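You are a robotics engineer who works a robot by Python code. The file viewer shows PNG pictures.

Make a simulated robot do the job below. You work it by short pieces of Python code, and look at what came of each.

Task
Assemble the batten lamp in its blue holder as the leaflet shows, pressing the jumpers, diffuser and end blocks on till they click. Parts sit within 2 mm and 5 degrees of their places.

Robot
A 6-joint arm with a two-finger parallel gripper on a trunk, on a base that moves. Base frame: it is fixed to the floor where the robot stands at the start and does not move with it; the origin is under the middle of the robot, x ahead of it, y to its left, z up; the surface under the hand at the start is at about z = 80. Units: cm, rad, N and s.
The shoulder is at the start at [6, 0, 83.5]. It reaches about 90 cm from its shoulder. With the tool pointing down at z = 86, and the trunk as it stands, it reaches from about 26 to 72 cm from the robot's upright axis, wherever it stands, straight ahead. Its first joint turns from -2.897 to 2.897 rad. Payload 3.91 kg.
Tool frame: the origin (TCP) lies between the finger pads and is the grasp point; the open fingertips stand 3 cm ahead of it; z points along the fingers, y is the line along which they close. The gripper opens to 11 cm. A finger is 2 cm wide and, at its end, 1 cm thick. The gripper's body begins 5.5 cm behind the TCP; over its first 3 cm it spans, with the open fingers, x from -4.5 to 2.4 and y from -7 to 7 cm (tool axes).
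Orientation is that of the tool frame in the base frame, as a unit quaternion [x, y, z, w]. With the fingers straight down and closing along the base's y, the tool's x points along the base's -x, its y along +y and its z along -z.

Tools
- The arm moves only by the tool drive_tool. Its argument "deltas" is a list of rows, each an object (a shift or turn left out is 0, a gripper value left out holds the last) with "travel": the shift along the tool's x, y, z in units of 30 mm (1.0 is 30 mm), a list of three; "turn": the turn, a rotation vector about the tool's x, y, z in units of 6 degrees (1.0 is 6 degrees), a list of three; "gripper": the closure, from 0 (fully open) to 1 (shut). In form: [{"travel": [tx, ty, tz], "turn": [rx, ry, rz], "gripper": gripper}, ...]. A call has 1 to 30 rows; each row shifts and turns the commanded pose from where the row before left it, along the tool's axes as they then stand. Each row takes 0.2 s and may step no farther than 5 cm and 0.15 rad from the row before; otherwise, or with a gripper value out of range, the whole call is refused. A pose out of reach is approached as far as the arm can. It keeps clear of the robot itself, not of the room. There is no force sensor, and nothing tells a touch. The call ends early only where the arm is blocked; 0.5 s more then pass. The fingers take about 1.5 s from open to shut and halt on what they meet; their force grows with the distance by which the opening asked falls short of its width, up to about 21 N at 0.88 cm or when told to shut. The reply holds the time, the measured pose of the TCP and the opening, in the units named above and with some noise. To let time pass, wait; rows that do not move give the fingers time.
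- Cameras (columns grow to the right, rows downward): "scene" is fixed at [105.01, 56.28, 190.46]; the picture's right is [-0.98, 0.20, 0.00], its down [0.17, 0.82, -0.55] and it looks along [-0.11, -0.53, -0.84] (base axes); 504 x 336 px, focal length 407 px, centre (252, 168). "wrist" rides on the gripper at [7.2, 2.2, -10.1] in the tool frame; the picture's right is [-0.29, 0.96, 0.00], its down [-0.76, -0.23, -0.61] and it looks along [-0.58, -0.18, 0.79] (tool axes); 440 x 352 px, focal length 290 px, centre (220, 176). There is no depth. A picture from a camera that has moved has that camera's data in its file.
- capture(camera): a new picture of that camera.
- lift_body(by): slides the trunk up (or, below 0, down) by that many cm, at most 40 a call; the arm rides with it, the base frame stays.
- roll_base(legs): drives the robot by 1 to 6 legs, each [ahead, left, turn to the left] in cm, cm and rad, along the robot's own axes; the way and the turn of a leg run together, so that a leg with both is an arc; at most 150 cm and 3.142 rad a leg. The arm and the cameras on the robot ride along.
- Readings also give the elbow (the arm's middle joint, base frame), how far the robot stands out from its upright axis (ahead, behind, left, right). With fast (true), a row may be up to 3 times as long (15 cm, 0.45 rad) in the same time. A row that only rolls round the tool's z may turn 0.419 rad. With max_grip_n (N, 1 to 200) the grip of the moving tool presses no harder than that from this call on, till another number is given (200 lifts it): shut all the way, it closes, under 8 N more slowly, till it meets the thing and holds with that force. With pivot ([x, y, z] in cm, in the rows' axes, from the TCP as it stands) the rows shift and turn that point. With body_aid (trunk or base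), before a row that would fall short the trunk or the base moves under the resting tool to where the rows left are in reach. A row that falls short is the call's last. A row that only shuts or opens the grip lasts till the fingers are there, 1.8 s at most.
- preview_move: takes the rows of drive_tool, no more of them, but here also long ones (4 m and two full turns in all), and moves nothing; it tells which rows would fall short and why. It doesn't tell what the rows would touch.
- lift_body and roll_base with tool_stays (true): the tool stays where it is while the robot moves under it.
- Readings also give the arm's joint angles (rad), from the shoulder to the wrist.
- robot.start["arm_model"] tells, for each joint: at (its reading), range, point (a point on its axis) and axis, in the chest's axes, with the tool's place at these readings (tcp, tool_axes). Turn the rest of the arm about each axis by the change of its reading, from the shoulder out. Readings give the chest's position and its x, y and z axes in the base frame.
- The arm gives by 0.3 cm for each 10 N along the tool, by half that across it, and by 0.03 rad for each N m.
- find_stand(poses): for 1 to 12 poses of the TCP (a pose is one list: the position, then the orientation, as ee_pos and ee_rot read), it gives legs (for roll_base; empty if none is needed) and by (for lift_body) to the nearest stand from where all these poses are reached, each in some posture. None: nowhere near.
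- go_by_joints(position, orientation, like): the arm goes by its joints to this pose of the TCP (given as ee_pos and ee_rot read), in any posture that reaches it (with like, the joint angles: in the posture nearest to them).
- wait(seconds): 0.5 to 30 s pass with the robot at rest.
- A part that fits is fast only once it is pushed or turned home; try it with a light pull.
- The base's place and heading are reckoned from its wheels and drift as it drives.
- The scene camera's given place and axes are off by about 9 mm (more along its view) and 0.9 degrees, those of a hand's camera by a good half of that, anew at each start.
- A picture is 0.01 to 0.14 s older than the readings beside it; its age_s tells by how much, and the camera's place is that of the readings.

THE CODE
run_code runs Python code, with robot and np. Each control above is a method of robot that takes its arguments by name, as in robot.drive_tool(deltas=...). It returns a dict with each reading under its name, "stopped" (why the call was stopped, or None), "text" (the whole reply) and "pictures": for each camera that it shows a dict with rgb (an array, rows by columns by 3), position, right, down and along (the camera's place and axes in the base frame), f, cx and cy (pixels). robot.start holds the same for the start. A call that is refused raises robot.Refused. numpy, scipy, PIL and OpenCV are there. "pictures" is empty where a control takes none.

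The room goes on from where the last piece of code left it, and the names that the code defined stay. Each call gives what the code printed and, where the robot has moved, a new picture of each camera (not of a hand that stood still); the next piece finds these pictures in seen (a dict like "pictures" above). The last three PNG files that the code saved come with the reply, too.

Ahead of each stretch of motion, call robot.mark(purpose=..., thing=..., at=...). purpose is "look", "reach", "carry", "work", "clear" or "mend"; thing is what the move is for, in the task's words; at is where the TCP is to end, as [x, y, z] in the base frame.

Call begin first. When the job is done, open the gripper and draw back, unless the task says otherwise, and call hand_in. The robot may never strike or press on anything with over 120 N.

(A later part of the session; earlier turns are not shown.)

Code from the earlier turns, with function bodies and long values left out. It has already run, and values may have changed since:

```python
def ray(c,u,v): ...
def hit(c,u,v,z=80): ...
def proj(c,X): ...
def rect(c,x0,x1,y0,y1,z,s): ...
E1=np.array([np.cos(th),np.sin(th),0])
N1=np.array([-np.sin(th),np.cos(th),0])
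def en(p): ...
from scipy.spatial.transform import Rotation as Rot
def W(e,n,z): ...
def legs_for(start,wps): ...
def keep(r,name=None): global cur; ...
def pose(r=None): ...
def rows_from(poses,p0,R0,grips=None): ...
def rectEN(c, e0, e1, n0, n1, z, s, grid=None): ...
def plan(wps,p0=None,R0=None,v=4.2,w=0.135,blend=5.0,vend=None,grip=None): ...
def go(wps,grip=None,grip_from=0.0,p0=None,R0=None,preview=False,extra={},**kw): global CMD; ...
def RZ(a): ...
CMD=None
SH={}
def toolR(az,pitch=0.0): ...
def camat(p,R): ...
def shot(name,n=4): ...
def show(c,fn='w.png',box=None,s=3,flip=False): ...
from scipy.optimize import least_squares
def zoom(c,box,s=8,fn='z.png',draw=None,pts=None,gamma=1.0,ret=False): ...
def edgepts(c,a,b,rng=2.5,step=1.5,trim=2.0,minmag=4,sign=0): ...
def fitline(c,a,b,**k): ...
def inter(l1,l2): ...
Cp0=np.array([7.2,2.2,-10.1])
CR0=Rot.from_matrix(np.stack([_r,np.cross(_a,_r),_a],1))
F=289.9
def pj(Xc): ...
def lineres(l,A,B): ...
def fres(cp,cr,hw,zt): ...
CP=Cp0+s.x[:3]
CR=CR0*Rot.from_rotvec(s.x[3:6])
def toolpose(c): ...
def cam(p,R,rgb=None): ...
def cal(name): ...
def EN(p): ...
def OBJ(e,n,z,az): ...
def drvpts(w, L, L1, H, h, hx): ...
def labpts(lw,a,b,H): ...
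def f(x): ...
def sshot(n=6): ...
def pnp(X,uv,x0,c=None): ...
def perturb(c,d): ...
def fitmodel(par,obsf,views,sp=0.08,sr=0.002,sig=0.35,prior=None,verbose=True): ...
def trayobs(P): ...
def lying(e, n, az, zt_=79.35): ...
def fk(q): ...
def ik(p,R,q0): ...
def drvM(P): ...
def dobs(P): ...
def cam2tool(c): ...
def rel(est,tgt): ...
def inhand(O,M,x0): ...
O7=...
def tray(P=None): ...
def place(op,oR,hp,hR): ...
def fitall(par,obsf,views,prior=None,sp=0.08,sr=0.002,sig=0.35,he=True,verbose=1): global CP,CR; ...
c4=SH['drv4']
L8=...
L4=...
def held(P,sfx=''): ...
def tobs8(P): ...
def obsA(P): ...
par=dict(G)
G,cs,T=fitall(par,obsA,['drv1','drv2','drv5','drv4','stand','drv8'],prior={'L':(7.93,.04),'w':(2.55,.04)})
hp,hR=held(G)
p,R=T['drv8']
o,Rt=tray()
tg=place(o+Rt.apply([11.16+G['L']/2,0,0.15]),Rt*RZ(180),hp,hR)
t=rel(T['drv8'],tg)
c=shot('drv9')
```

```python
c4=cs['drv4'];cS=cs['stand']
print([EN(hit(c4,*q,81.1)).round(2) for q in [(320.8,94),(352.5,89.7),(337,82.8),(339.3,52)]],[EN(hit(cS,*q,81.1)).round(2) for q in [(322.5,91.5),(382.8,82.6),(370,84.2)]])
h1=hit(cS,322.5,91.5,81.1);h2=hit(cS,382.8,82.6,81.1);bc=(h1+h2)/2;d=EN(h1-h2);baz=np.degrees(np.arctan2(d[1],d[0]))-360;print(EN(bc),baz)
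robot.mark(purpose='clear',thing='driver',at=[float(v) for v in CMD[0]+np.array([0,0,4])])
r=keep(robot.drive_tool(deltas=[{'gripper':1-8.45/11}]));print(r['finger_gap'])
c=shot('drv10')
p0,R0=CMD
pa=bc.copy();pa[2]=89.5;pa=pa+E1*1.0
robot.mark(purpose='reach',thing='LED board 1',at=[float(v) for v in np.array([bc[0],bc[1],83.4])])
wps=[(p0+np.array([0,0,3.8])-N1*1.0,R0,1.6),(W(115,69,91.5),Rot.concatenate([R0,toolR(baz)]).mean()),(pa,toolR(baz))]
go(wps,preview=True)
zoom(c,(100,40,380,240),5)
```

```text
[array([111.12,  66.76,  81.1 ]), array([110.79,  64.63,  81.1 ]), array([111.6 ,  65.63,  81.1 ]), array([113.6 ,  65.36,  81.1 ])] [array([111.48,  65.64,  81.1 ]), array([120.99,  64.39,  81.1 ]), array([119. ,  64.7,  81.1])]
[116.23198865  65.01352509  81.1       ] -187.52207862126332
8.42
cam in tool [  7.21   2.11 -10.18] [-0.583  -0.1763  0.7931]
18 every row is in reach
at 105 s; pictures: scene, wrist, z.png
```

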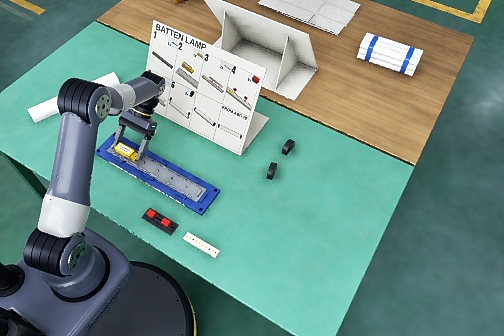

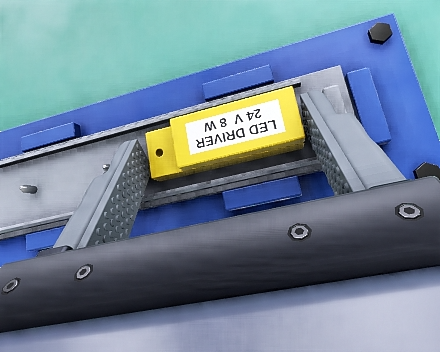

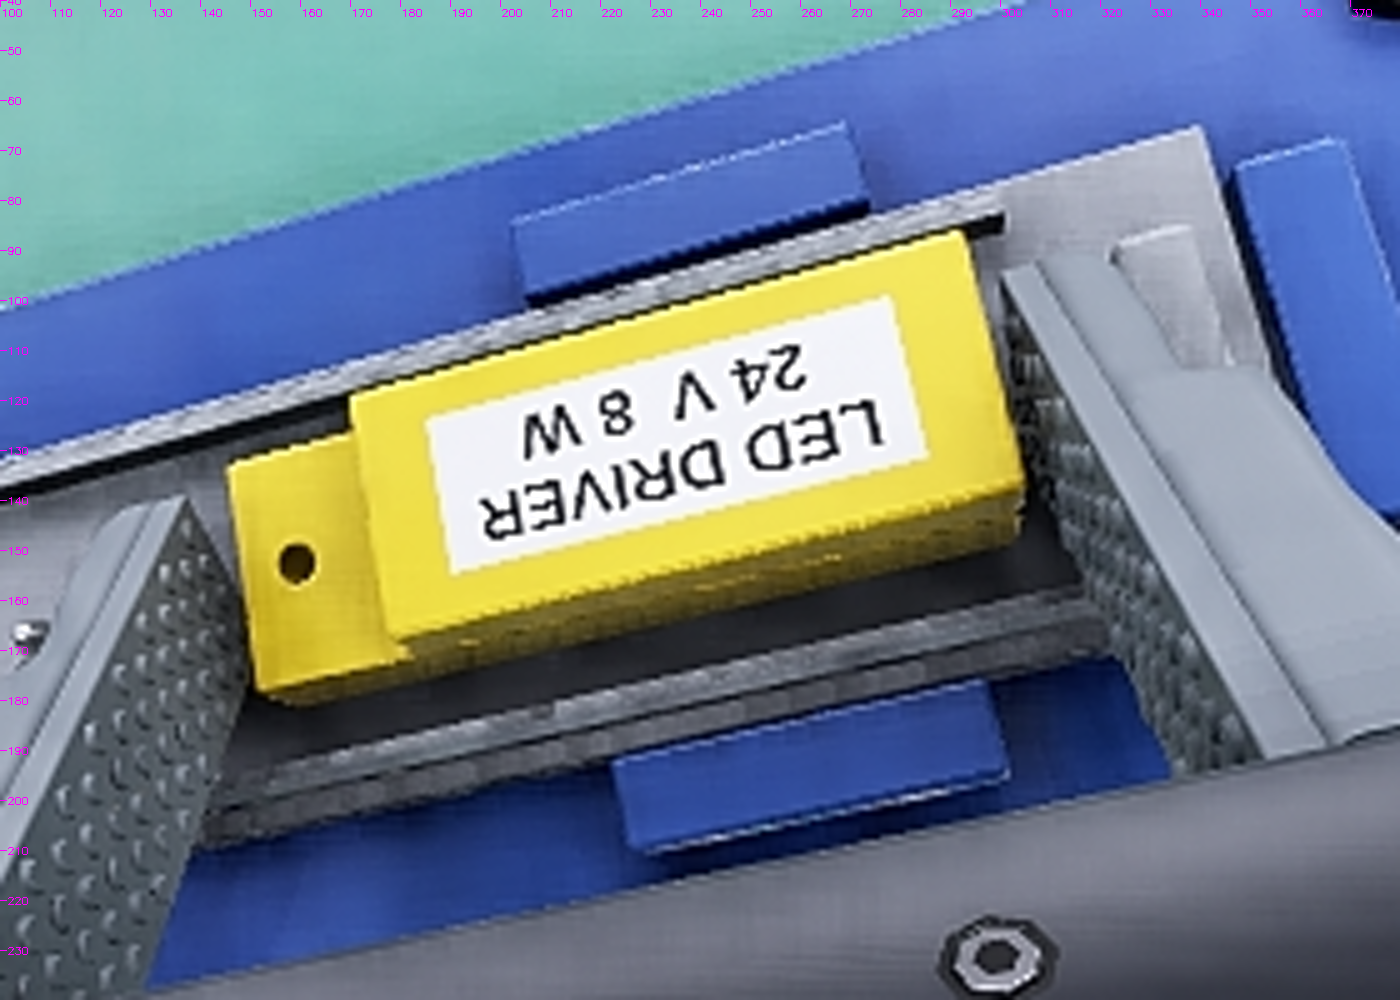

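```python
pa=pa+E1*1.2
wps[-1]=(pa,toolR(baz))
robot.mark(purpose='reach',thing='LED board 1',at=[float(v) for v in np.array([bc[0],bc[1],83.4])])
go(wps,grip=1-5/11,grip_from=1.2,blend=2)
c=shot('b1a');show(c)
```

```text
t 108.9 rows 18 at [118.29  65.21  89.77] err [0.03 0.24 0.27] [-0.15 -0.05  0.15] gap 5.04 q [-0.382, 0.73, 0.0, 1.192, 0.002, 1.216, 2.075]
cam in tool [  7.15   2.36 -10.02] [-0.5809 -0.1756  0.7948]
at 109 s; pictures: scene, wrist, w.png
```

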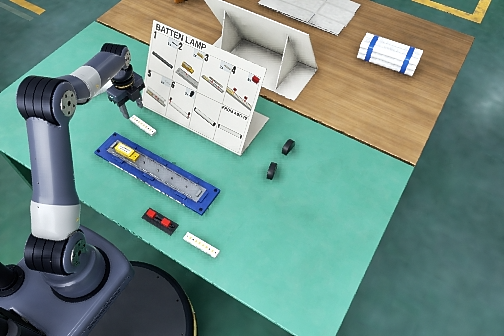

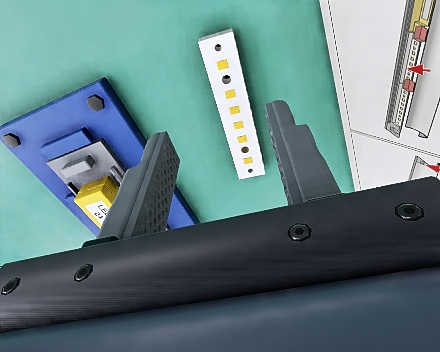

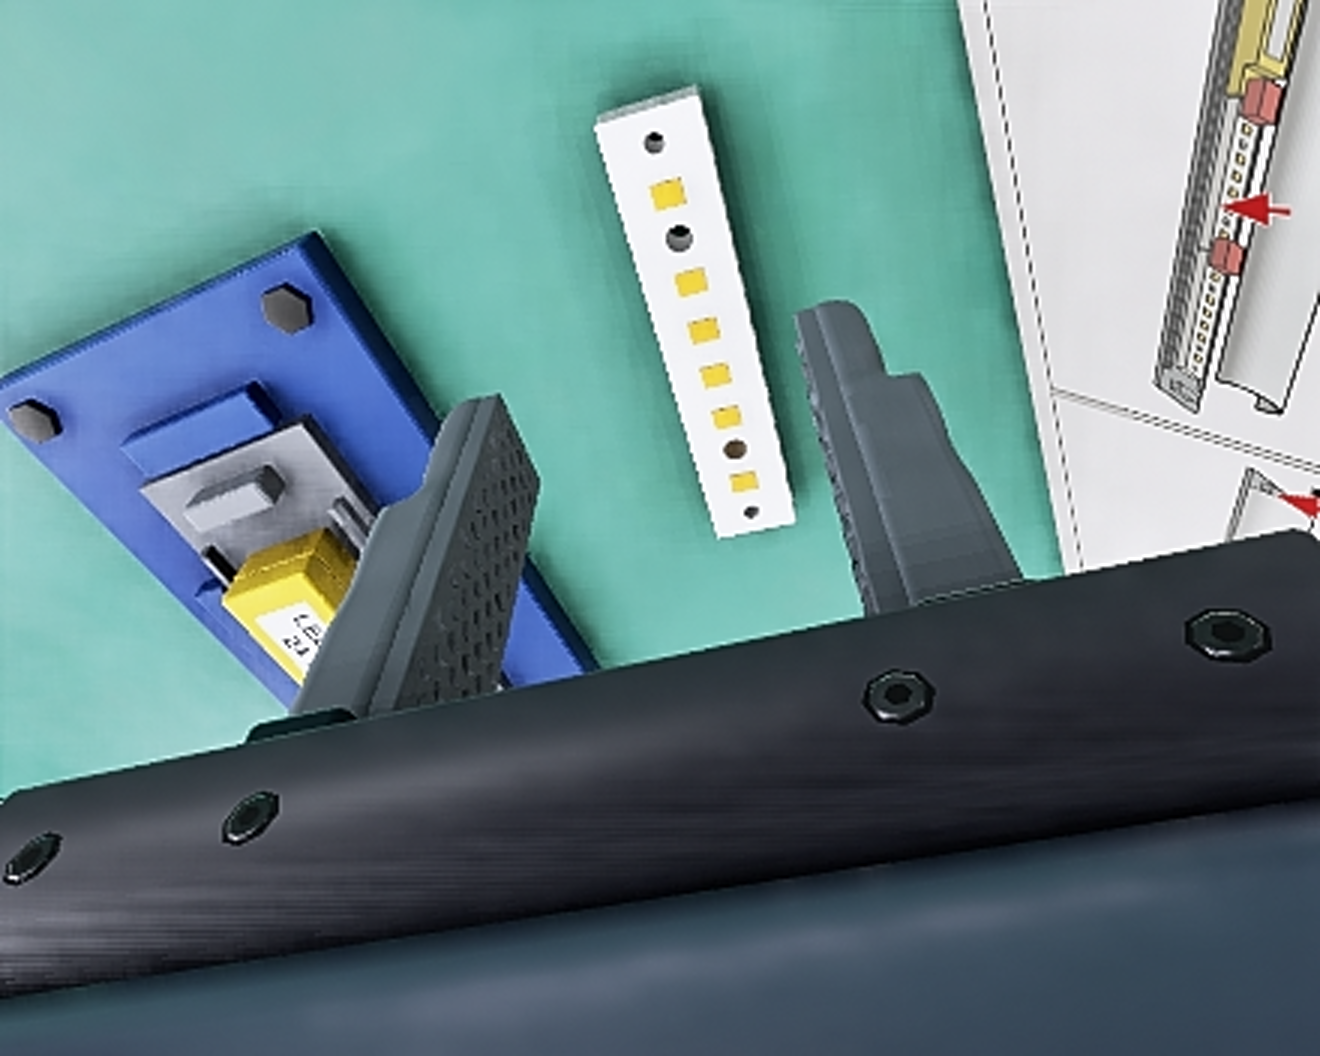

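```python
c=SH['b1a']
zoom(c,(185,20,285,190),7,'z.png');zoom(c,(0,65,150,240),6,'z2.png');zoom(c,(370,0,440,185),6,'z3.png')
from scipy import ndimage as ndi
def blob(c,u,v,r,kind):
    x0,y0=int(round(u-r)),int(round(v-r));im=c['rgb'][max(y0,0):y0+2*r+1,max(x0,0):x0+2*r+1].astype(float);x0,y0=max(x0,0),max(y0,0)
    if kind=='led':
        m=(im[...,0]+im[...,1])/2-im[...,2];hi=np.percentile(m,92);w=np.clip((m-0.3*hi)/(0.4*hi),0,1)
    else:
        m=im.mean(-1);hi=np.percentile(m,80);w=np.clip((0.85*hi-m)/(0.25*hi),0,1)*(((im[...,0]+im[...,1])/2-im[...,2])<60)
    lab,n=ndi.label(w>0.3)
    if n==0: return np.array([np.nan,np.nan])
    cm=np.array(ndi.center_of_mass(w,lab,range(1,n+1)));sz=ndi.sum(w,lab,range(1,n+1))
    i=np.argmin(np.hypot(cm[:,1]+x0+.5-u,cm[:,0]+y0+.5-v)+100*(sz<3))+1
    mk=ndi.binary_dilation(lab==i);cy,cx=ndi.center_of_mass(w*mk);return np.array([cx+x0+.5,cy+y0+.5])
B1a={'j0':blob(c,218,47.5,7,'h'),'p0':blob(c,226.3,79,7,'h'),'p1':blob(c,244.7,149.5,6,'h'),'j1':blob(c,250.5,170.5,5,'h')}
for i,q in enumerate([(222.3,64.3),(230.3,94),(234.7,110),(238.5,125),(242,138.7),(248,160.3)]): B1a['l%d'%i]=blob(c,*q,8,'led')
print({k:v.round(2) for k,v in B1a.items()})
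c1=cal('b1a');print({k:EN(hit(c1,*v,81.05)).round(2) for k,v in B1a.items()})
```

```text
{'j0': array([218.06,  47.66]), 'p0': array([226.43,  79.58]), 'p1': array([245.13, 149.86]), 'j1': array([250.5 , 170.79]), 'l0': array([222.65,  64.93]), 'l1': array([230.37,  94.28]), 'l2': array([234.68, 110.3 ]), 'l3': array([238.66, 125.22]), 'l4': array([242.34, 139.3 ]), 'l5': array([248.06, 160.73])}
{'j0': array([120.97,  64.09,  81.05]), 'p0': array([118.96,  64.4 ,  81.05]), 'p1': array([113.45,  65.21,  81.05]), 'j1': array([111.44,  65.52,  81.05]), 'l0': array([119.92,  64.25,  81.05]), 'l1': array([117.95,  64.54,  81.05]), 'l2': array([116.76,  64.71,  81.05]), 'l3': array([115.58,  64.89,  81.05]), 'l4': array([114.4 ,  65.07,  81.05]), 'l5': array([112.43,  65.35,  81.05])}
at 109 s; pictures: z.png, z2.png, z3.png
```

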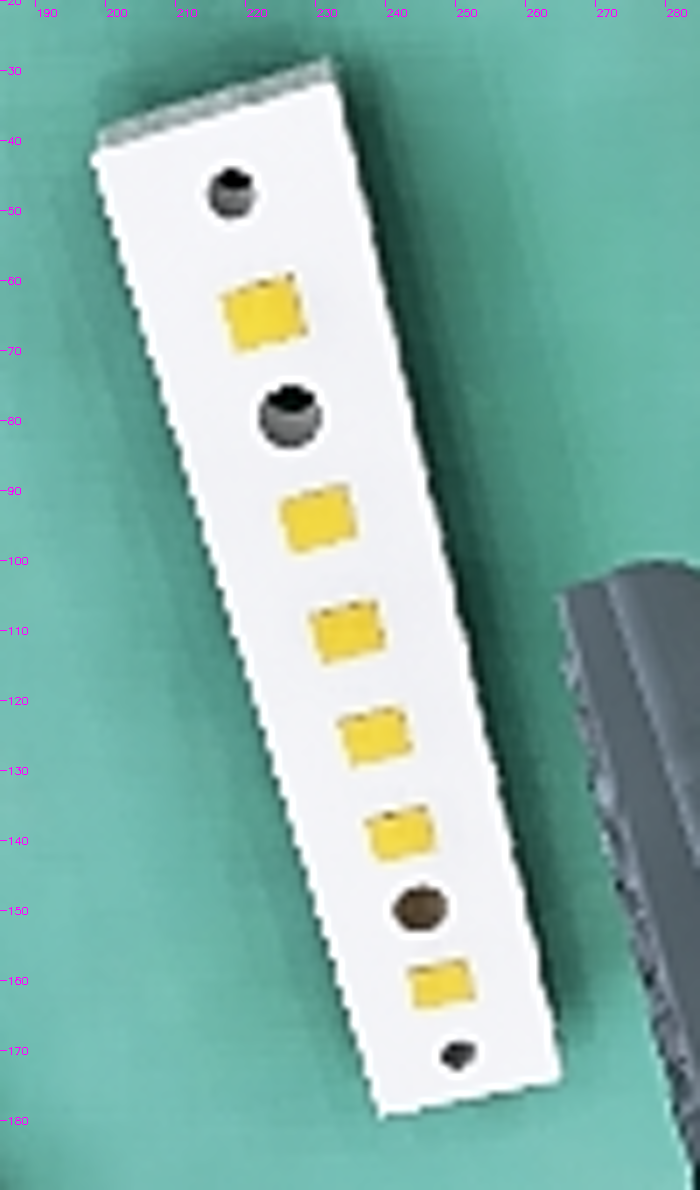

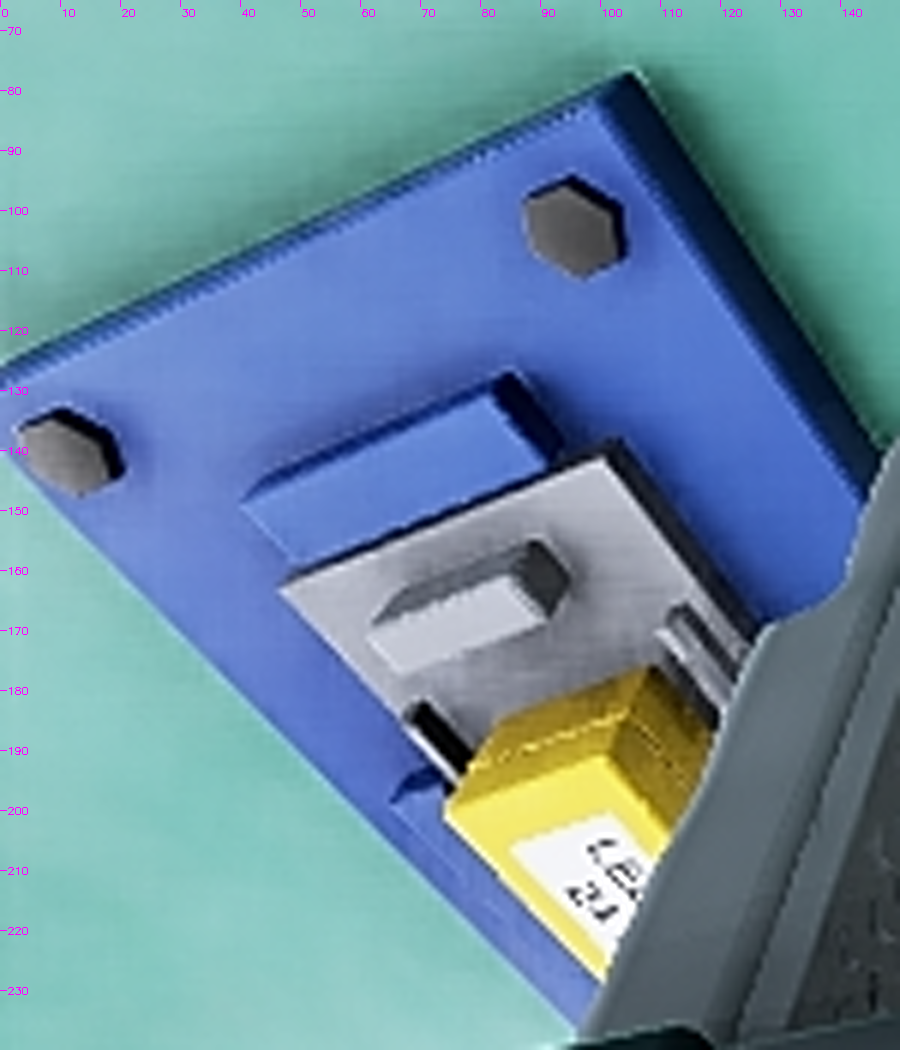

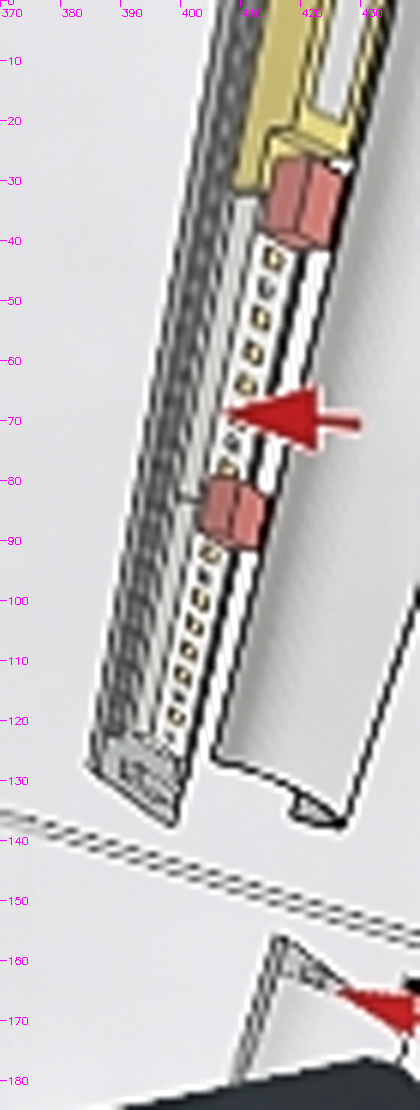

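```python
B1a.update(c0m=np.array((197.7,41.8)),c0p=np.array((233,31.6)),c1m=np.array((239,179.7)),c1p=np.array((265.4,174)),b0m=np.array((199.3,38.7)),b0p=np.array((232.3,28.3)))
c4=SH['drv4']
B4={'j1':blob(c4,337,82.8,6,'h'),'p1':blob(c4,339.3,52,8,'h'),'l5':blob(c4,338.5,68,8,'led'),'l4':blob(c4,341,35.7,9,'led'),'l3':blob(c4,342.5,14.3,9,'led'),'c1m':(320.6,94.2),'c1p':(352.6,89.7),'b1m':(317,89)}
def brdM(P):
    L,w,H=P['bL'],P['bw'],P['bH'];M={'j0':(-P['bj'],0,H),'j1':(P['bj'],0,H),'p0':(-P['bp'],0,H),'p1':(P['bp'],0,H)}
    for i,x in enumerate([-P['bl3'],-P['bl2'],-P['bl1'],P['bl1'],P['bl2'],P['bl3']]): M['l%d'%i]=(x,0,H+.03)
    for a,x in (('0',-L/2),('1',L/2)):
        for b,y in (('m',-w/2),('p',w/2)): M['c'+a+b]=(x,y,H);M['b'+a+b]=(x,y,0)
    return M
def b1obs(P):
    M=brdM(P);o,R=OBJ(P['be'],P['bn'],P['zt'],P['ba'])
    out=[('b1a',o+R.apply(M[k]),v) for k,v in B1a.items()]+[('drv4',o+R.apply(M[k]),v) for k,v in B4.items()]
    o,R=tray(P);T=lambda x,y,z=0:o+R.apply([x,y,z]);v='b1a';hx,hy,hd=P['hx_'],P['hy_'],P['hd']
    out+=[(v,T(P['tx'],P['ty']),(46.3,163.3)),(v,T(P['tx'],-P['ty']),(100.3,140.7)),(v,T(P['tx'],-P['ty'],-hd),(103,137.5)),(v,T(hx,-hy,-hd),(98.5,82.7)),(v,T(hx,-hy,P['zt']-P['z']),(105.3,76.3)),
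      (v,T(P['l1'],P['ly'],P['lh']),(60.7,171)),(v,T(P['l0'],P['ly'],P['lh']),(66,177.3)),(v,T(P['l0'],-P['ly'],P['lh']),(90.7,168)),(v,T(P['l1'],-P['ly'],P['lh']),(85,160.5))]
    D=drvM(P);od=T(P['dx'],P['dy'],P['dz']);Rd=R*RZ(180)
    out+=[(v,od+Rd.apply(D[k]),q) for k,q in dict(t0m=(73.7,200.7),t0p=(101.5,190),b0p=(108.5,175.7),l0m=(84.8,206.5),l0p=(102,200.3)).items()]
    return out
obsB=lambda P:obsA(P)+b1obs(P)
par=dict(G);par.update(bL=11,bw=2.2,bH=1.15,bj=4.8,bp=2.77,bl1=.6,bl2=1.8,bl3=3.8,be=116.2,bn=64.8,ba=171.5,dx=15.1,dy=0,dz=0)
VIEWS=['drv1','drv2','drv5','drv4','stand','drv8','b1a'];PRI={'L':(7.93,.04),'w':(2.55,.04)}
G,cs,T=fitall(par,obsB,VIEWS,prior=PRI)
```

```text
w=2.532(0.01) L=7.926(0.03) L1=6.109(0.02) H=1.999(0.03) h=1.116(0.03) hx=7.299(0.03) lw=1.610(0.01) la=0.776(0.01) lb=5.368(0.02) zt=79.849(0.07) e1=61.720(0.06) n1=65.582(0.06) a1=-94.091(0.16) e2=66.378(0.10) n2=67.607(0.08) a2=-115.774(0.36) hx_=21.450(0.05) hy_=4.903(0.02) hd=0.621(0.03) e=100.766(0.06) n=77.396(0.05) z=81.569(0.07) az=-0.368(0.12) tx=17.970(0.04) ty=2.578(0.01) o1=15.045(0.04) o0=7.336(0.04) oy=1.249(0.01) l0=16.649(0.04) l1=17.351(0.04) ly=1.152(0.01) lh=0.927(0.03) ph=0.683(0.03) p1=14.388(0.04) p2=10.003(0.04) p3=4.383(0.05) p4=-1.227(0.04) p5=-6.735(0.05) p6=-12.260(0.06) rx=15.769(0.04) ro=2.254(0.02) ri=2.001(0.01) rh=0.432(0.04) hx0=-0.781(0.04) hy0=3.925(0.02) hz0=3.381(0.07) ra=-1.737(0.01) rb=1.727(0.01) rc=-0.765(0.01) hw=0.959(0.01) bL=10.924(0.05) bw=2.191(0.02) bH=1.117(0.05) bj=4.827(0.03) bp=2.786(0.02) bl1=0.597(0.02) bl2=1.792(0.02) bl3=3.782(0.02) be=116.253(0.06) bn=64.896(0.05) ba=172.010(0.19) dx=15.025(0.14) dy=0.100(0.21) dz=-0.186(0.24)
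rms 0.32 [('drv1', [197.0, 30.0], [-1.1, 0.5]), ('drv2', [226.0, 63.0], [-1.3, -0.3]), ('drv5', [299.0, 97.0], [-0.3, 1.1]), ('b1a', [98.0, 83.0], [0.9, -0.2]), ('b1a', [102.0, 190.0], [-0.9, 1.1])]
shifts {'drv1': [-0.02, 0.01, -0.02], 'drv2': [0.02, -0.01, 0.11], 'drv5': [0.09, 0.05, -0.08], 'drv4': [-0.04, -0.04, -0.06], 'stand': [-0.02, 0.03, 0.03], 'drv8': [-0.11, -0.05, 0.01], 'b1a': [0.08, 0.01, 0.01]}
mount [  6.923   2.233 -10.247] [ 0.45 -0.37 -0.57] [0.025 0.024 0.033 0.002 0.002 0.002]
at 109 s; pictures: none, as the robot has not moved
```

```python
tg=(W(G['be'],G['bn'],G['zt']+3.33),toolR(G['ba']))
t=rel(T['b1a'],tg)
robot.mark(purpose='reach',thing='LED board 1',at=[float(v) for v in tg[0]])
go([(t[0]+np.array([0,0,2.5]),t[1],3),(t[0],t[1],1.2)],grip=1-3.3/11,blend=1.5)
r=keep(robot.drive_tool(deltas=[{'gripper':1.0}]));print(r['finger_gap'])
c=shot('b1b');zoom(c,(140,10,310,230),5)
```

```text
t 110.3 rows 6 at [116.32  64.81  82.94] err [0.02 0.1  0.  ] [-0.01 -0.26  0.21] gap 3.34 q [-0.344, 0.815, 0.0, 1.269, -0.002, 1.058, 2.053]
2.09
cam in tool [  7.03   2.33 -10.19] [-0.5801 -0.1776  0.7949]
at 111 s; pictures: scene, wrist, z.png
```

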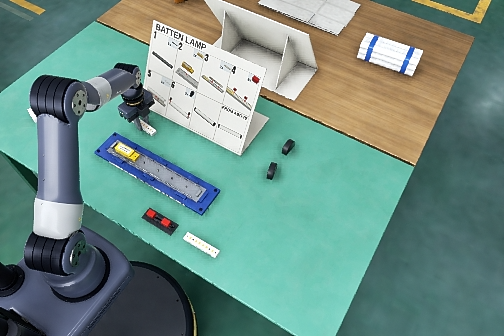

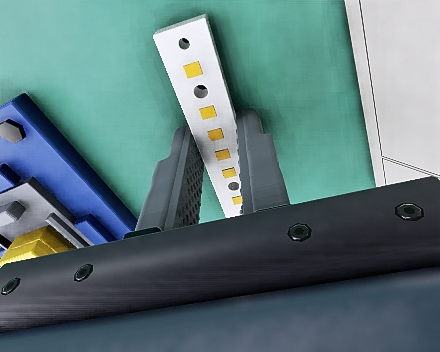

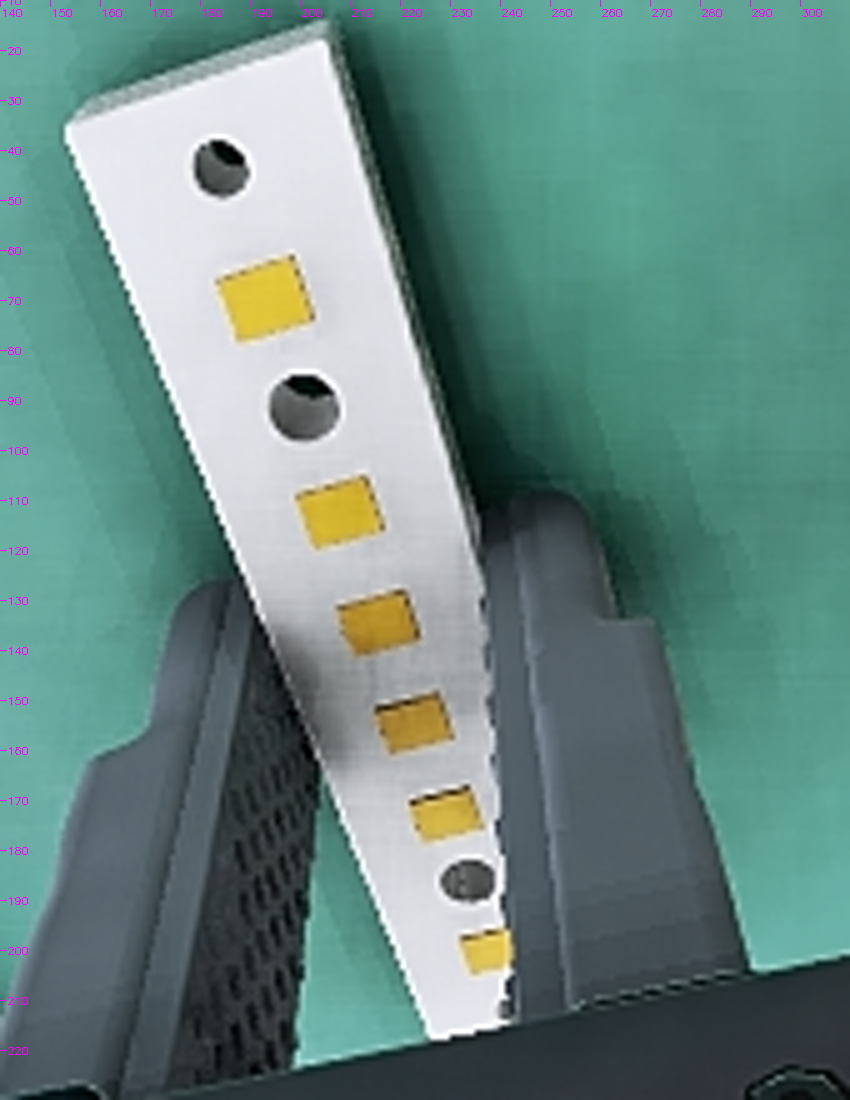

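```python
def brdfeat(c,hp,hR,keys):
    M=brdM(G);ct=cam(np.zeros(3),Rot.identity());out={}
    for k in keys:
        u,v=proj(ct,hp+hR.apply(M[k]));out[k]=blob(c,u,v,11 if k[0]=='l' else 10,'led' if k[0]=='l' else 'h')
    return out
c=SH['b1b']
O={'j0':blob(c,184,43.5,9,'h'),'p0':blob(c,200.7,91.3,10,'h'),'p1':blob(c,233.5,186,6,'h')}
for i,q in enumerate([(193,69.7),(207.7,112.3),(215.5,134.5),(222.6,154.5),(229,172.7)]): O['l%d'%i]=blob(c,*q,11,'led')
O.update(c0m=(152.7,35.3),c0p=(205.4,17.3),b0p=(205.5,13.5))
print(O)
hp,hR=inhand(O,brdM(G),[0,0,3.3,*Rot.from_quat([0,1,0,0]).as_rotvec()]);print(hp,np.degrees((hR*Rot.from_quat([0,1,0,0]).inv()).as_rotvec()))
OB1=O
o,Rt=tray();xs1=(G['p3']+G['p4'])/2
hp1=np.array([hp[0],hp[1],hp[2]]);hR1=Rot.from_quat([0,1,0,0])
tg=place(o+Rt.apply([xs1,0,2.3]),Rt*RZ(180),hp1,hR1);print(EN(tg[0]))
robot.mark(purpose='carry',thing='LED board 1',at=[float(v) for v in tg[0]-np.array([0,0,2.1])])
p0,R0=CMD
go([(p0+np.array([0,0,6]),R0,2.5),(tg[0]+np.array([0,0,2.0]),tg[1],3.5),(tg[0],tg[1],2)],grip=1.0,blend=3)
c=shot('b1c');show(c)
```

```text
{'j0': array([184.14792627,  43.8687788 ]), 'p0': array([200.78120355,  91.62271667]), 'p1': array([233.79509418, 186.27521701]), 'l0': array([193.07438653,  69.99638093]), 'l1': array([207.94686551, 112.64133948]), 'l2': array([215.68301839, 134.70684609]), 'l3': array([222.88980647, 154.96010556]), 'l4': array([229.22590522, 173.24984337]), 'c0m': (152.7, 35.3), 'c0p': (205.4, 17.3), 'b0p': (205.5, 13.5)}
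res 0.62 0.26
[-0.07465113 -0.08467002  3.20958977] [ 2.76248258 -0.09065658 -0.07761472]
[102.41783365  77.30024473  87.07879048]
t 113.7 rows 10 at [102.39  77.28  87.02] err [-0.03  0.   -0.06] [ 0.17 -0.19 -0.02] gap 2.09 q [-0.096, 0.41, 0.0, 1.796, 0.0, 0.937, 1.665]
cam in tool [  6.99   2.13 -10.31] [-0.5827 -0.1747  0.7937]
at 114 s; pictures: scene, wrist, w.png
```

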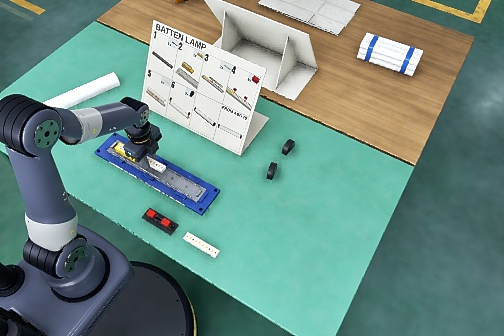

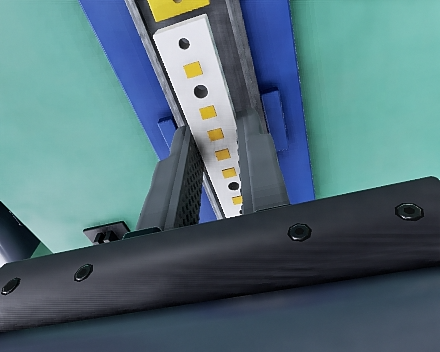

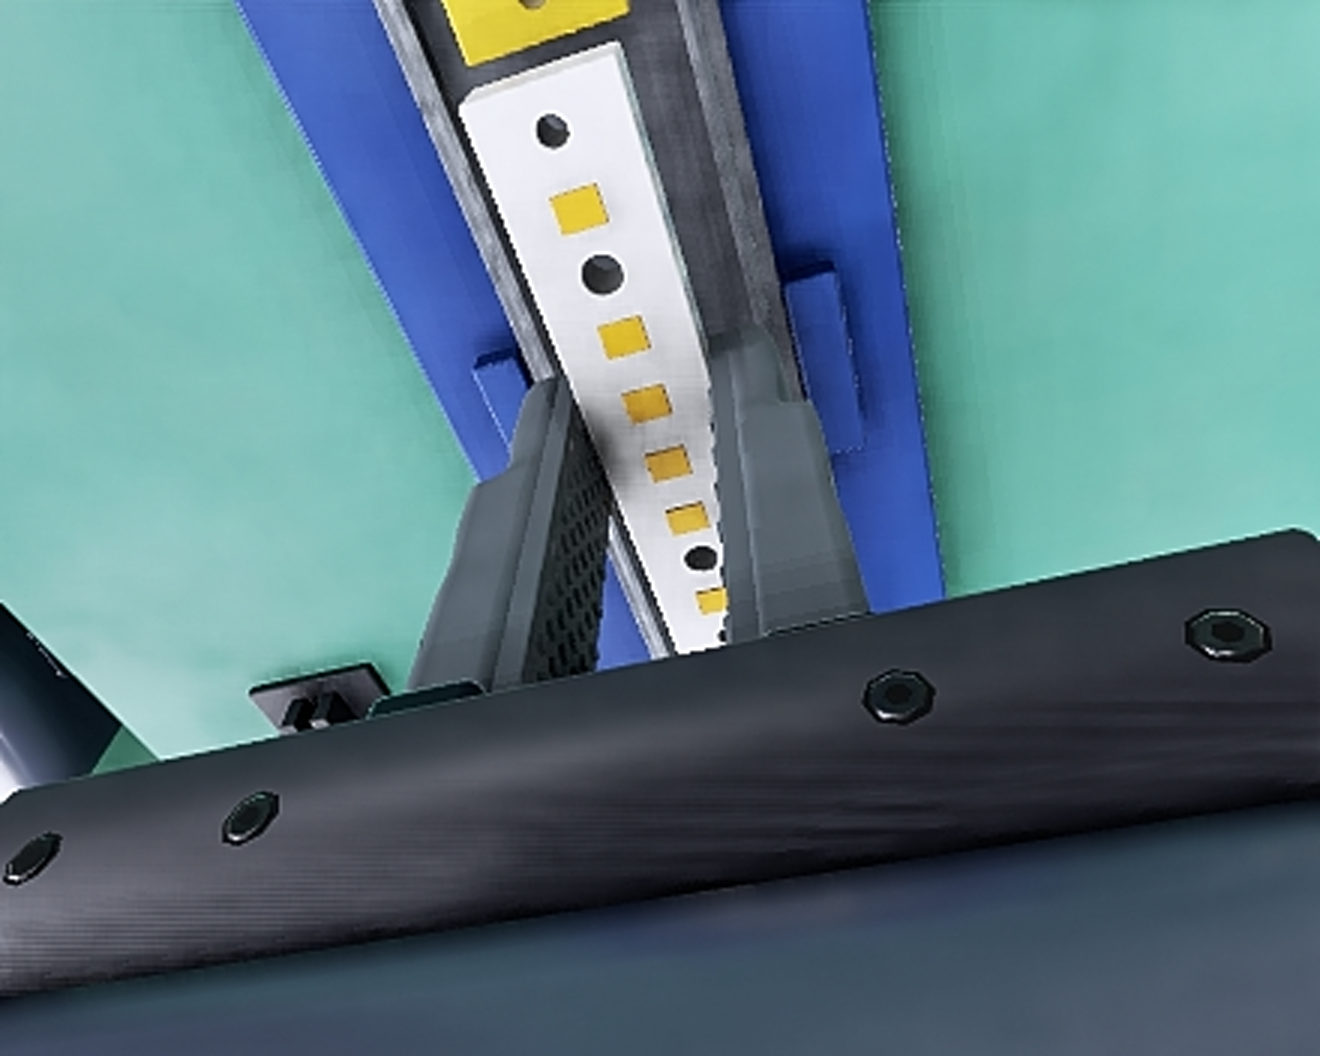

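```python
def TT(P=None):
    o,R=tray(P);return lambda x,y,z=0:o+R.apply([x,y,z])
def trayedges(P):
    T=TT(P);hx,hy,hd=P['hx_'],P['hy_'],P['hd'];tx,ty=P['tx'],P['ty'];E=[]
    for s in (1,-1):
        E+=[(T(-hx,s*hy,-hd),T(hx,s*hy,-hd)),(T(s*hx,-hy,-hd),T(s*hx,hy,-hd)),(T(-tx,s*ty),T(tx,s*ty)),(T(s*tx,-ty),T(s*tx,ty)),
            (T(-P['rx'],s*P['ri'],P['rh']),T(P['rx'],s*P['ri'],P['rh'])),(T(-P['rx'],s*P['ro'],P['rh']),T(P['rx'],s*P['ro'],P['rh']))]
    return E
def segs(c,E,col=(255,0,0),n=12):
    out=[]
    for A,B in E:
        for i in range(n):
            a=A+(B-A)*i/n;b=A+(B-A)*(i+.55)/n
            if (a-c['position'])@c['along']>1 and (b-c['position'])@c['along']>1: out.append((proj(c,a),proj(c,b),col))
    return out
c=cal('b1c');Tt=TT()
E=trayedges(G)+[(Tt(7.2,-1.27,1.12),Tt(7.2,1.27,1.12)),(Tt(7.2,-1.27,1.12),Tt(9,-1.27,1.12)),(Tt(7.2,1.27,1.12),Tt(9,1.27,1.12))]
zoom(c,(70,0,330,200),5,'z.png',draw=segs(c,E,n=24),gamma=.7)
zoom(c,(120,0,260,60),10,'z2.png',gamma=.7)
zoom(SH['drv10'],(0,110,180,260),7,'z3.png',gamma=.7)
```

```text
at 114 s; pictures: z.png, z2.png, z3.png
```

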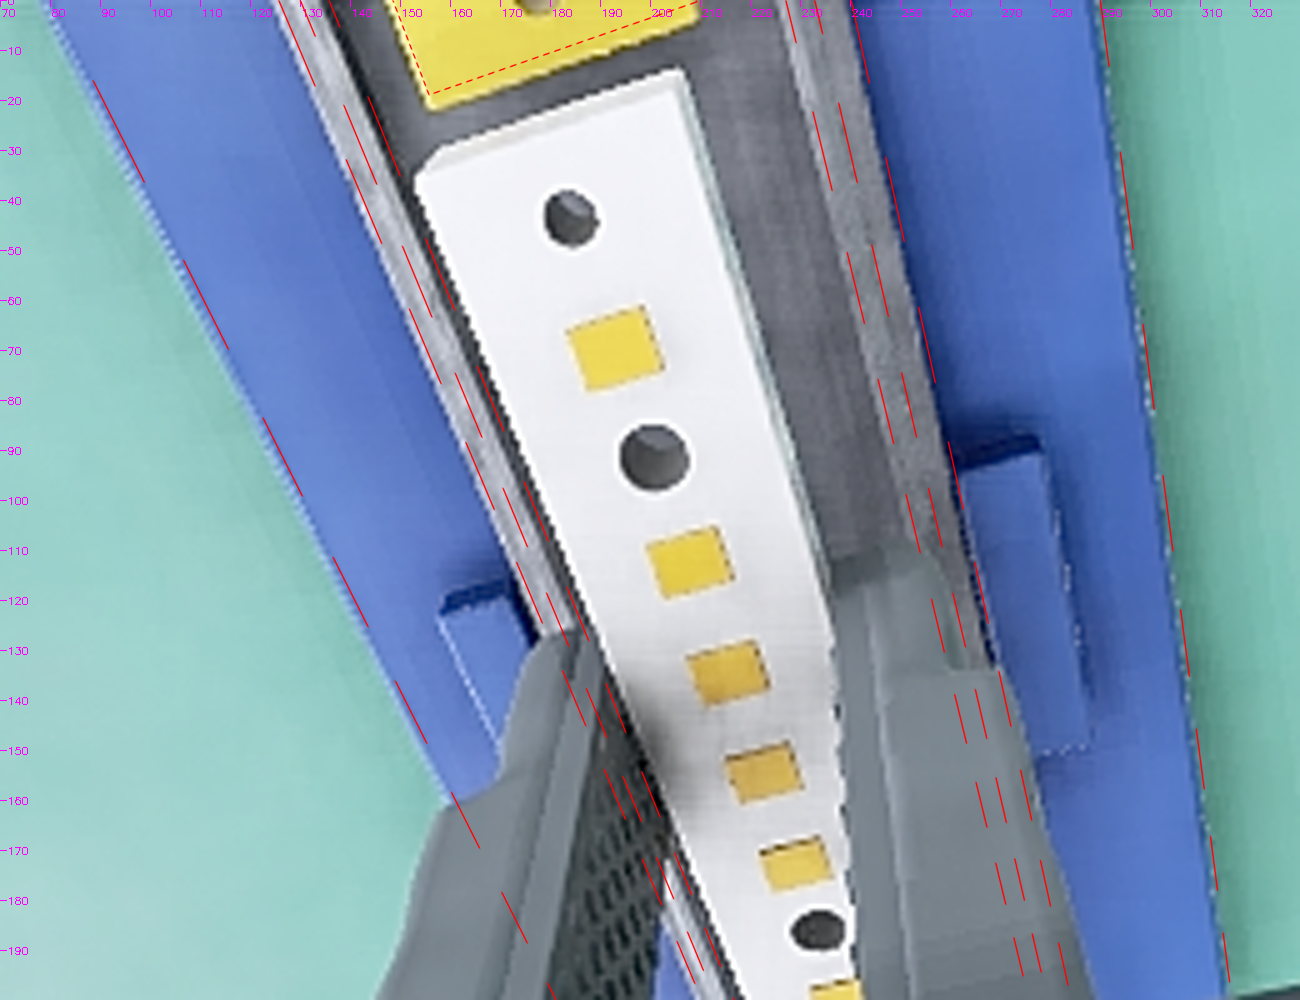

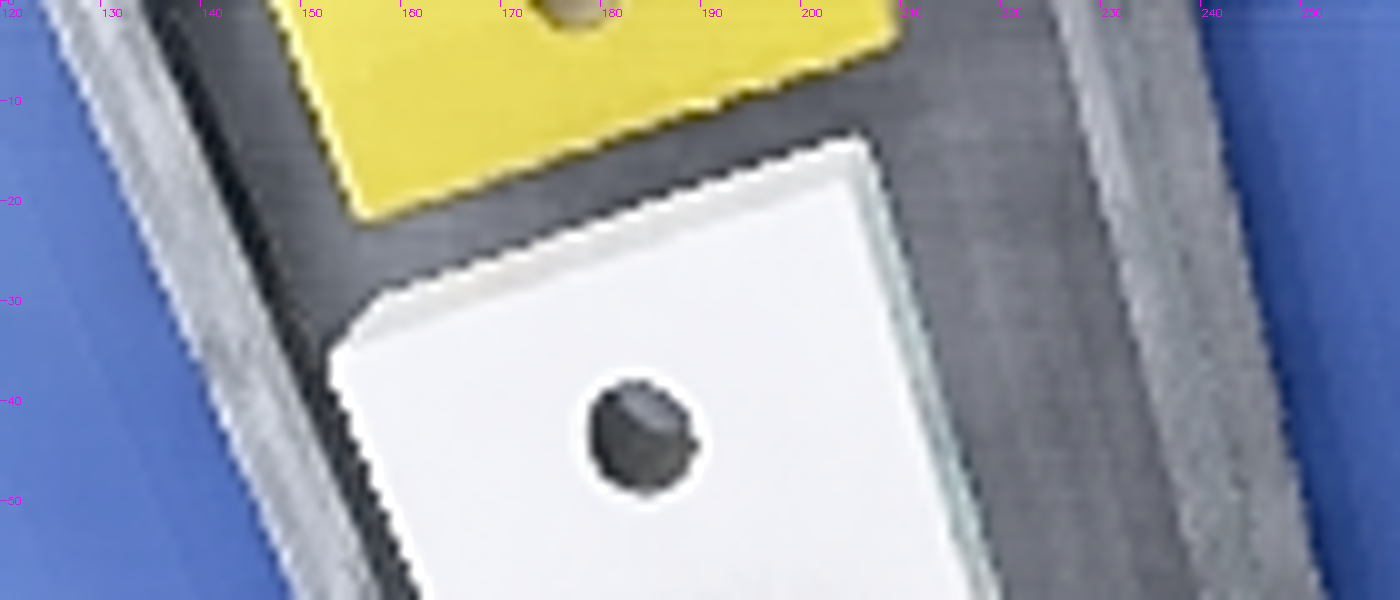

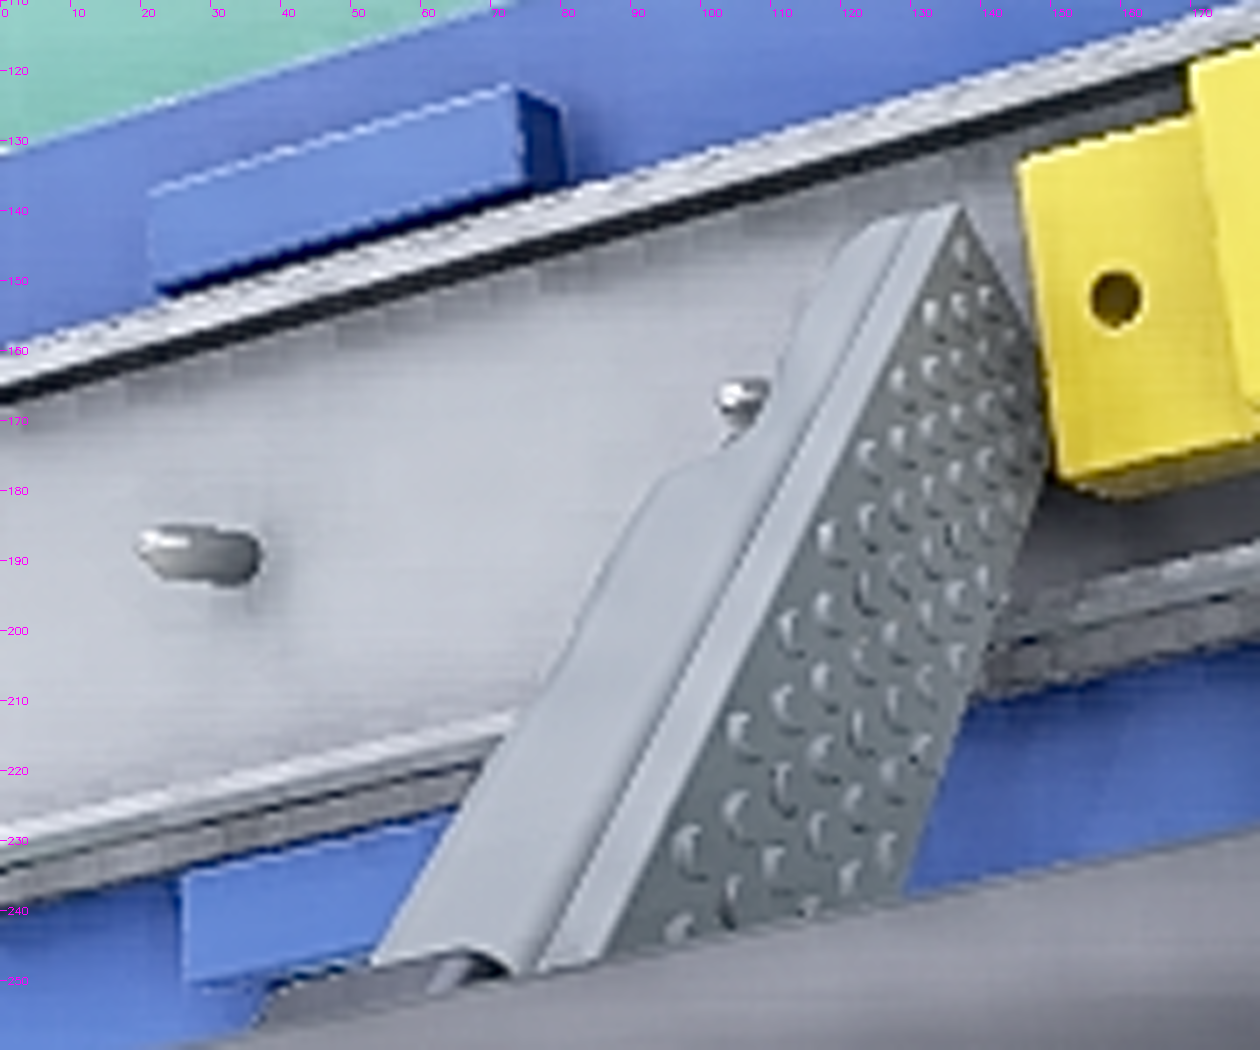

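```python
cb=SH['b1c'];c10=SH['drv10']
LB=dict(hn=fitline(cb,(80,4),(156,153)),hs=fitline(cb,(289.5,4),(314.5,195)),ts=fitline(cb,(240,4),(259,88),rng=1.5))
L10=dict(hn=fitline(c10,(5,130.5),(385,16)),he=fitline(c10,(394,20),(438,140)))
O10=dict(sm=(145.3,132.8),sp=(151.5,178.8),hole=(159.3,152.5),t1m=(169.7,118.8),t0m=(292.5,85.7),t0p=(305,137.3),l0m=(278,98.8),l0p=(285.6,130.8),l1m=(185,123.5),l1p=(190,155))
def heldz(P,s): # held square in the fingers
    return np.array([P['hx0'+s],P['hy0'+s],P['hz0'+s]]),Rot.from_rotvec([P['ra'+s],P['rb'+s],P['rc'+s]])*Rot.from_quat([0,1,0,0])
def hpar(s,p): return {'hx0'+s:p[0],'hy0'+s:p[1],'hz0'+s:p[2],'ra'+s:0,'rb'+s:0,'rc'+s:0}
def hpri(s): return {'ra'+s:(0,.005),'rb'+s:(0,.01),'rc'+s:(0,.005),'hy0'+s:(0,.04)}
def seatD(P):
    T=TT(P);return T(P['dx'],P['dy'],P['dz']),tray(P)[1]*RZ(180)
def tobs10(P):
    T=TT(P);hx,hy,hd=P['hx_'],P['hy_'],P['hd'];kx,k0,k1,kz=P['kx'],P['k0'],P['k1'],P['kz'];v='drv10';D=drvM(P);od,Rd=seatD(P)
    out=[(v,T(P['p4'],0),(33,189.7)),(v,T(P['p4'],0,P['ph']),(23.3,188.3)),(v,T(P['p3'],0,P['ph']),(106,166.8)),(v,T(-kx,k1,kz),(21,137.5)),(v,T(kx,k1,kz),(73.5,122)),(v,T(kx,k1,-hd),(80.3,125.5)),
     (v,T(-kx,-k0,kz),(25.7,235)),(v,T(-kx,-k1,kz),(26.5,250.5)),(v,T(P['tx'],P['ty']),(339.5,65)),(v,(T(0,hy,-hd),T(hx,hy,-hd)),L10['hn']),(v,(T(hx,0,-hd),T(hx,hy,-hd)),L10['he']),
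     ('drv8',T(-kx,k1,kz),(53,147.5)),('drv8',T(kx,k1,kz),(100,134.3))]
    return out+[(v,od+Rd.apply(D[k]),q) for k,q in O10.items()]
def b1cobs(P):
    T=TT(P);hx,hy,hd=P['hx_'],P['hy_'],P['hd'];kx,k0,k1,kz=P['kx'],P['k0'],P['k1'],P['kz'];v='b1c';D=drvM(P);od,Rd=seatD(P)
    out=[(v,T(kx,k1,kz),(157.7,122.7)),(v,T(kx,-k0,kz),(261,94.7)),(v,T(kx,-k1,kz),(278.7,90)),(v,T(-kx,-k1,kz),(288,149)),(v,od+Rd.apply(D['sm']),(156,22.7)),(v,od+Rd.apply(D['sp']),(210.3,4)),
      (v,(T(0,hy,-hd),T(9,hy,-hd)),LB['hn']),(v,(T(0,-hy,-hd),T(9,-hy,-hd)),LB['hs'])]
    hp,hR=heldz(P,'b');M=brdM(P)
    return out+[('tool',hp+hR.apply(M[k]),q) for k,q in OB1.items()]
obsC=lambda P:obsB(P)+tobs10(P)+b1cobs(P)
par=dict(G);par.update(kx=2,k0=2.65,k1=3.65,kz=0,**hpar('b',hp));VIEWS+=['drv10','b1c'];PRI.update(hpri('b'))
G,cs,T=fitall(par,obsC,VIEWS,prior=PRI)
def report(view,hp,hR,pts):
    p,R=T[view];o,Rt=tray()
    for k,X in pts.items(): print(k,Rt.inv().apply(p+R.apply(hp+hR.apply(X))-o).round(3))
    print('tilt',np.degrees((Rt.inv()*R*hR*RZ(180)).as_rotvec()).round(2))
hp,hR=heldz(G,'b');report('b1c',hp,hR,{'p0':(-G['bp'],0,0),'p1':(G['bp'],0,0)});print(G['p3'],G['p4'])
```

```text
w=2.553(0.01) L=7.952(0.02) L1=6.136(0.02) H=1.988(0.03) h=1.113(0.03) hx=7.318(0.02) lw=1.618(0.01) la=0.775(0.01) lb=5.394(0.02) zt=79.817(0.06) e1=61.711(0.06) n1=65.565(0.06) a1=-94.063(0.15) e2=66.413(0.10) n2=67.623(0.07) a2=-115.726(0.36) hx_=21.435(0.04) hy_=4.890(0.02) hd=0.623(0.03) e=100.794(0.05) n=77.425(0.04) z=81.562(0.06) az=-0.388(0.10) tx=17.939(0.04) ty=2.572(0.01) o1=15.020(0.03) o0=7.314(0.03) oy=1.250(0.01) l0=16.622(0.04) l1=17.324(0.04) ly=1.151(0.01) lh=0.930(0.03) ph=0.705(0.02) p1=14.366(0.04) p2=9.984(0.04) p3=4.345(0.03) p4=-1.255(0.03) p5=-6.743(0.04) p6=-12.253(0.06) rx=15.741(0.03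) ro=2.251(0.02) ri=1.999(0.01) rh=0.432(0.04) hx0=-0.806(0.04) hy0=3.929(0.02) hz0=3.432(0.07) ra=-1.734(0.01) rb=1.725(0.01) rc=-0.767(0.01) hw=0.960(0.01) bL=10.962(0.04) bw=2.181(0.02) bH=1.090(0.04) bj=4.840(0.02) bp=2.793(0.02) bl1=0.601(0.01) bl2=1.796(0.01) bl3=3.788(0.02) be=116.244(0.05) bn=64.916(0.05) ba=172.055(0.18) dx=15.094(0.03) dy=-0.075(0.02) dz=0.005(0.04) kx=1.989(0.01) k0=2.692(0.02) k1=3.660(0.01) kz=-0.006(0.03) hx0b=-0.090(0.03) hy0b=-0.037(0.01) hz0b=3.212(0.07) rab=0.002(0.01) rbb=-0.001(0.01) rcb=-0.002(0.00)
rms 0.32 [('drv1', [197.0, 30.0], [-1.2, 0.6]), ('drv2', [226.0, 63.0], [-1.2, -0.3]), ('drv5', [299.0, 97.0], [-0.3, 1.3]), ('b1a', [102.0, 190.0], [-0.6, 1.0]), ('b1a', [108.0, 176.0], [1.0, -0.6]), ('drv10', [[395.0, 20.0], [439.0, 140.0]], [-0.5, 1.2]), ('tool', [206.0, 14.0], [1.0, -0.3])]
shifts {'drv1': [-0.02, 0.01, 0.01], 'drv2': [0.02, -0.01, 0.12], 'drv5': [0.09, 0.08, -0.07], 'drv4': [-0.02, -0.02, -0.08], 'stand': [-0.01, 0.05, -0.03], 'drv8': [-0.09, -0.03, 0.01], 'b1a': [0.09, 0.01, 0.01], 'drv10': [-0.09, 0.01, 0.0], 'b1c': [0.02, -0.14, 0.05]}
mount [  6.934   2.224 -10.248] [ 0.42 -0.33 -0.58] [0.022 0.02  0.031 0.002 0.001 0.001]
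p0 [ 4.299 -0.129  2.402]
p1 [-1.286 -0.148  2.407]
tilt [0.35 0.05 0.19]
4.34461490865675 -1.254667336488753
at 114 s; pictures: none, as the robot has not moved
```

```python
o,Rt=tray();xs1=(G['p3']+G['p4'])/2
tg=place(o+Rt.apply([xs1,0,0.27]),Rt*RZ(180),hp,hR);t=rel(T['b1c'],tg)
robot.mark(purpose='carry',thing='LED board 1',at=[float(v) for v in tg[0]])
go([(t[0]+np.array([0,0,1.2]),t[1],0.9),(t[0],t[1],0.45)],blend=0.4,grip=1.0)
c=shot('b1d');zoom(c,(70,0,330,200),5,'z.png',gamma=.7)
print({k:(blob(c,*OB1[k],11,'led')-OB1[k]).round(2) for k in ('l0','l1','l2','l3','l4')})
```

```text
t 115.0 rows 6 at [102.22  77.41  85.34] err [-0.21  0.12  0.4 ] [-0.08 -0.18  0.07] gap 2.09 q [-0.094, 0.442, 0.0, 1.826, 0.007, 0.867, 1.662]
cam in tool [  7.35   2.23 -10.27] [-0.581  -0.1745  0.795 ]
{'l0': array([-0.01, -0.  ]), 'l1': array([-0.03, -0.03]), 'l2': array([ 0.02, -0.03]), 'l3': array([-0.04, -0.06]), 'l4': array([ 0.03, -0.05])}
at 115 s; pictures: scene, wrist, z.png
```

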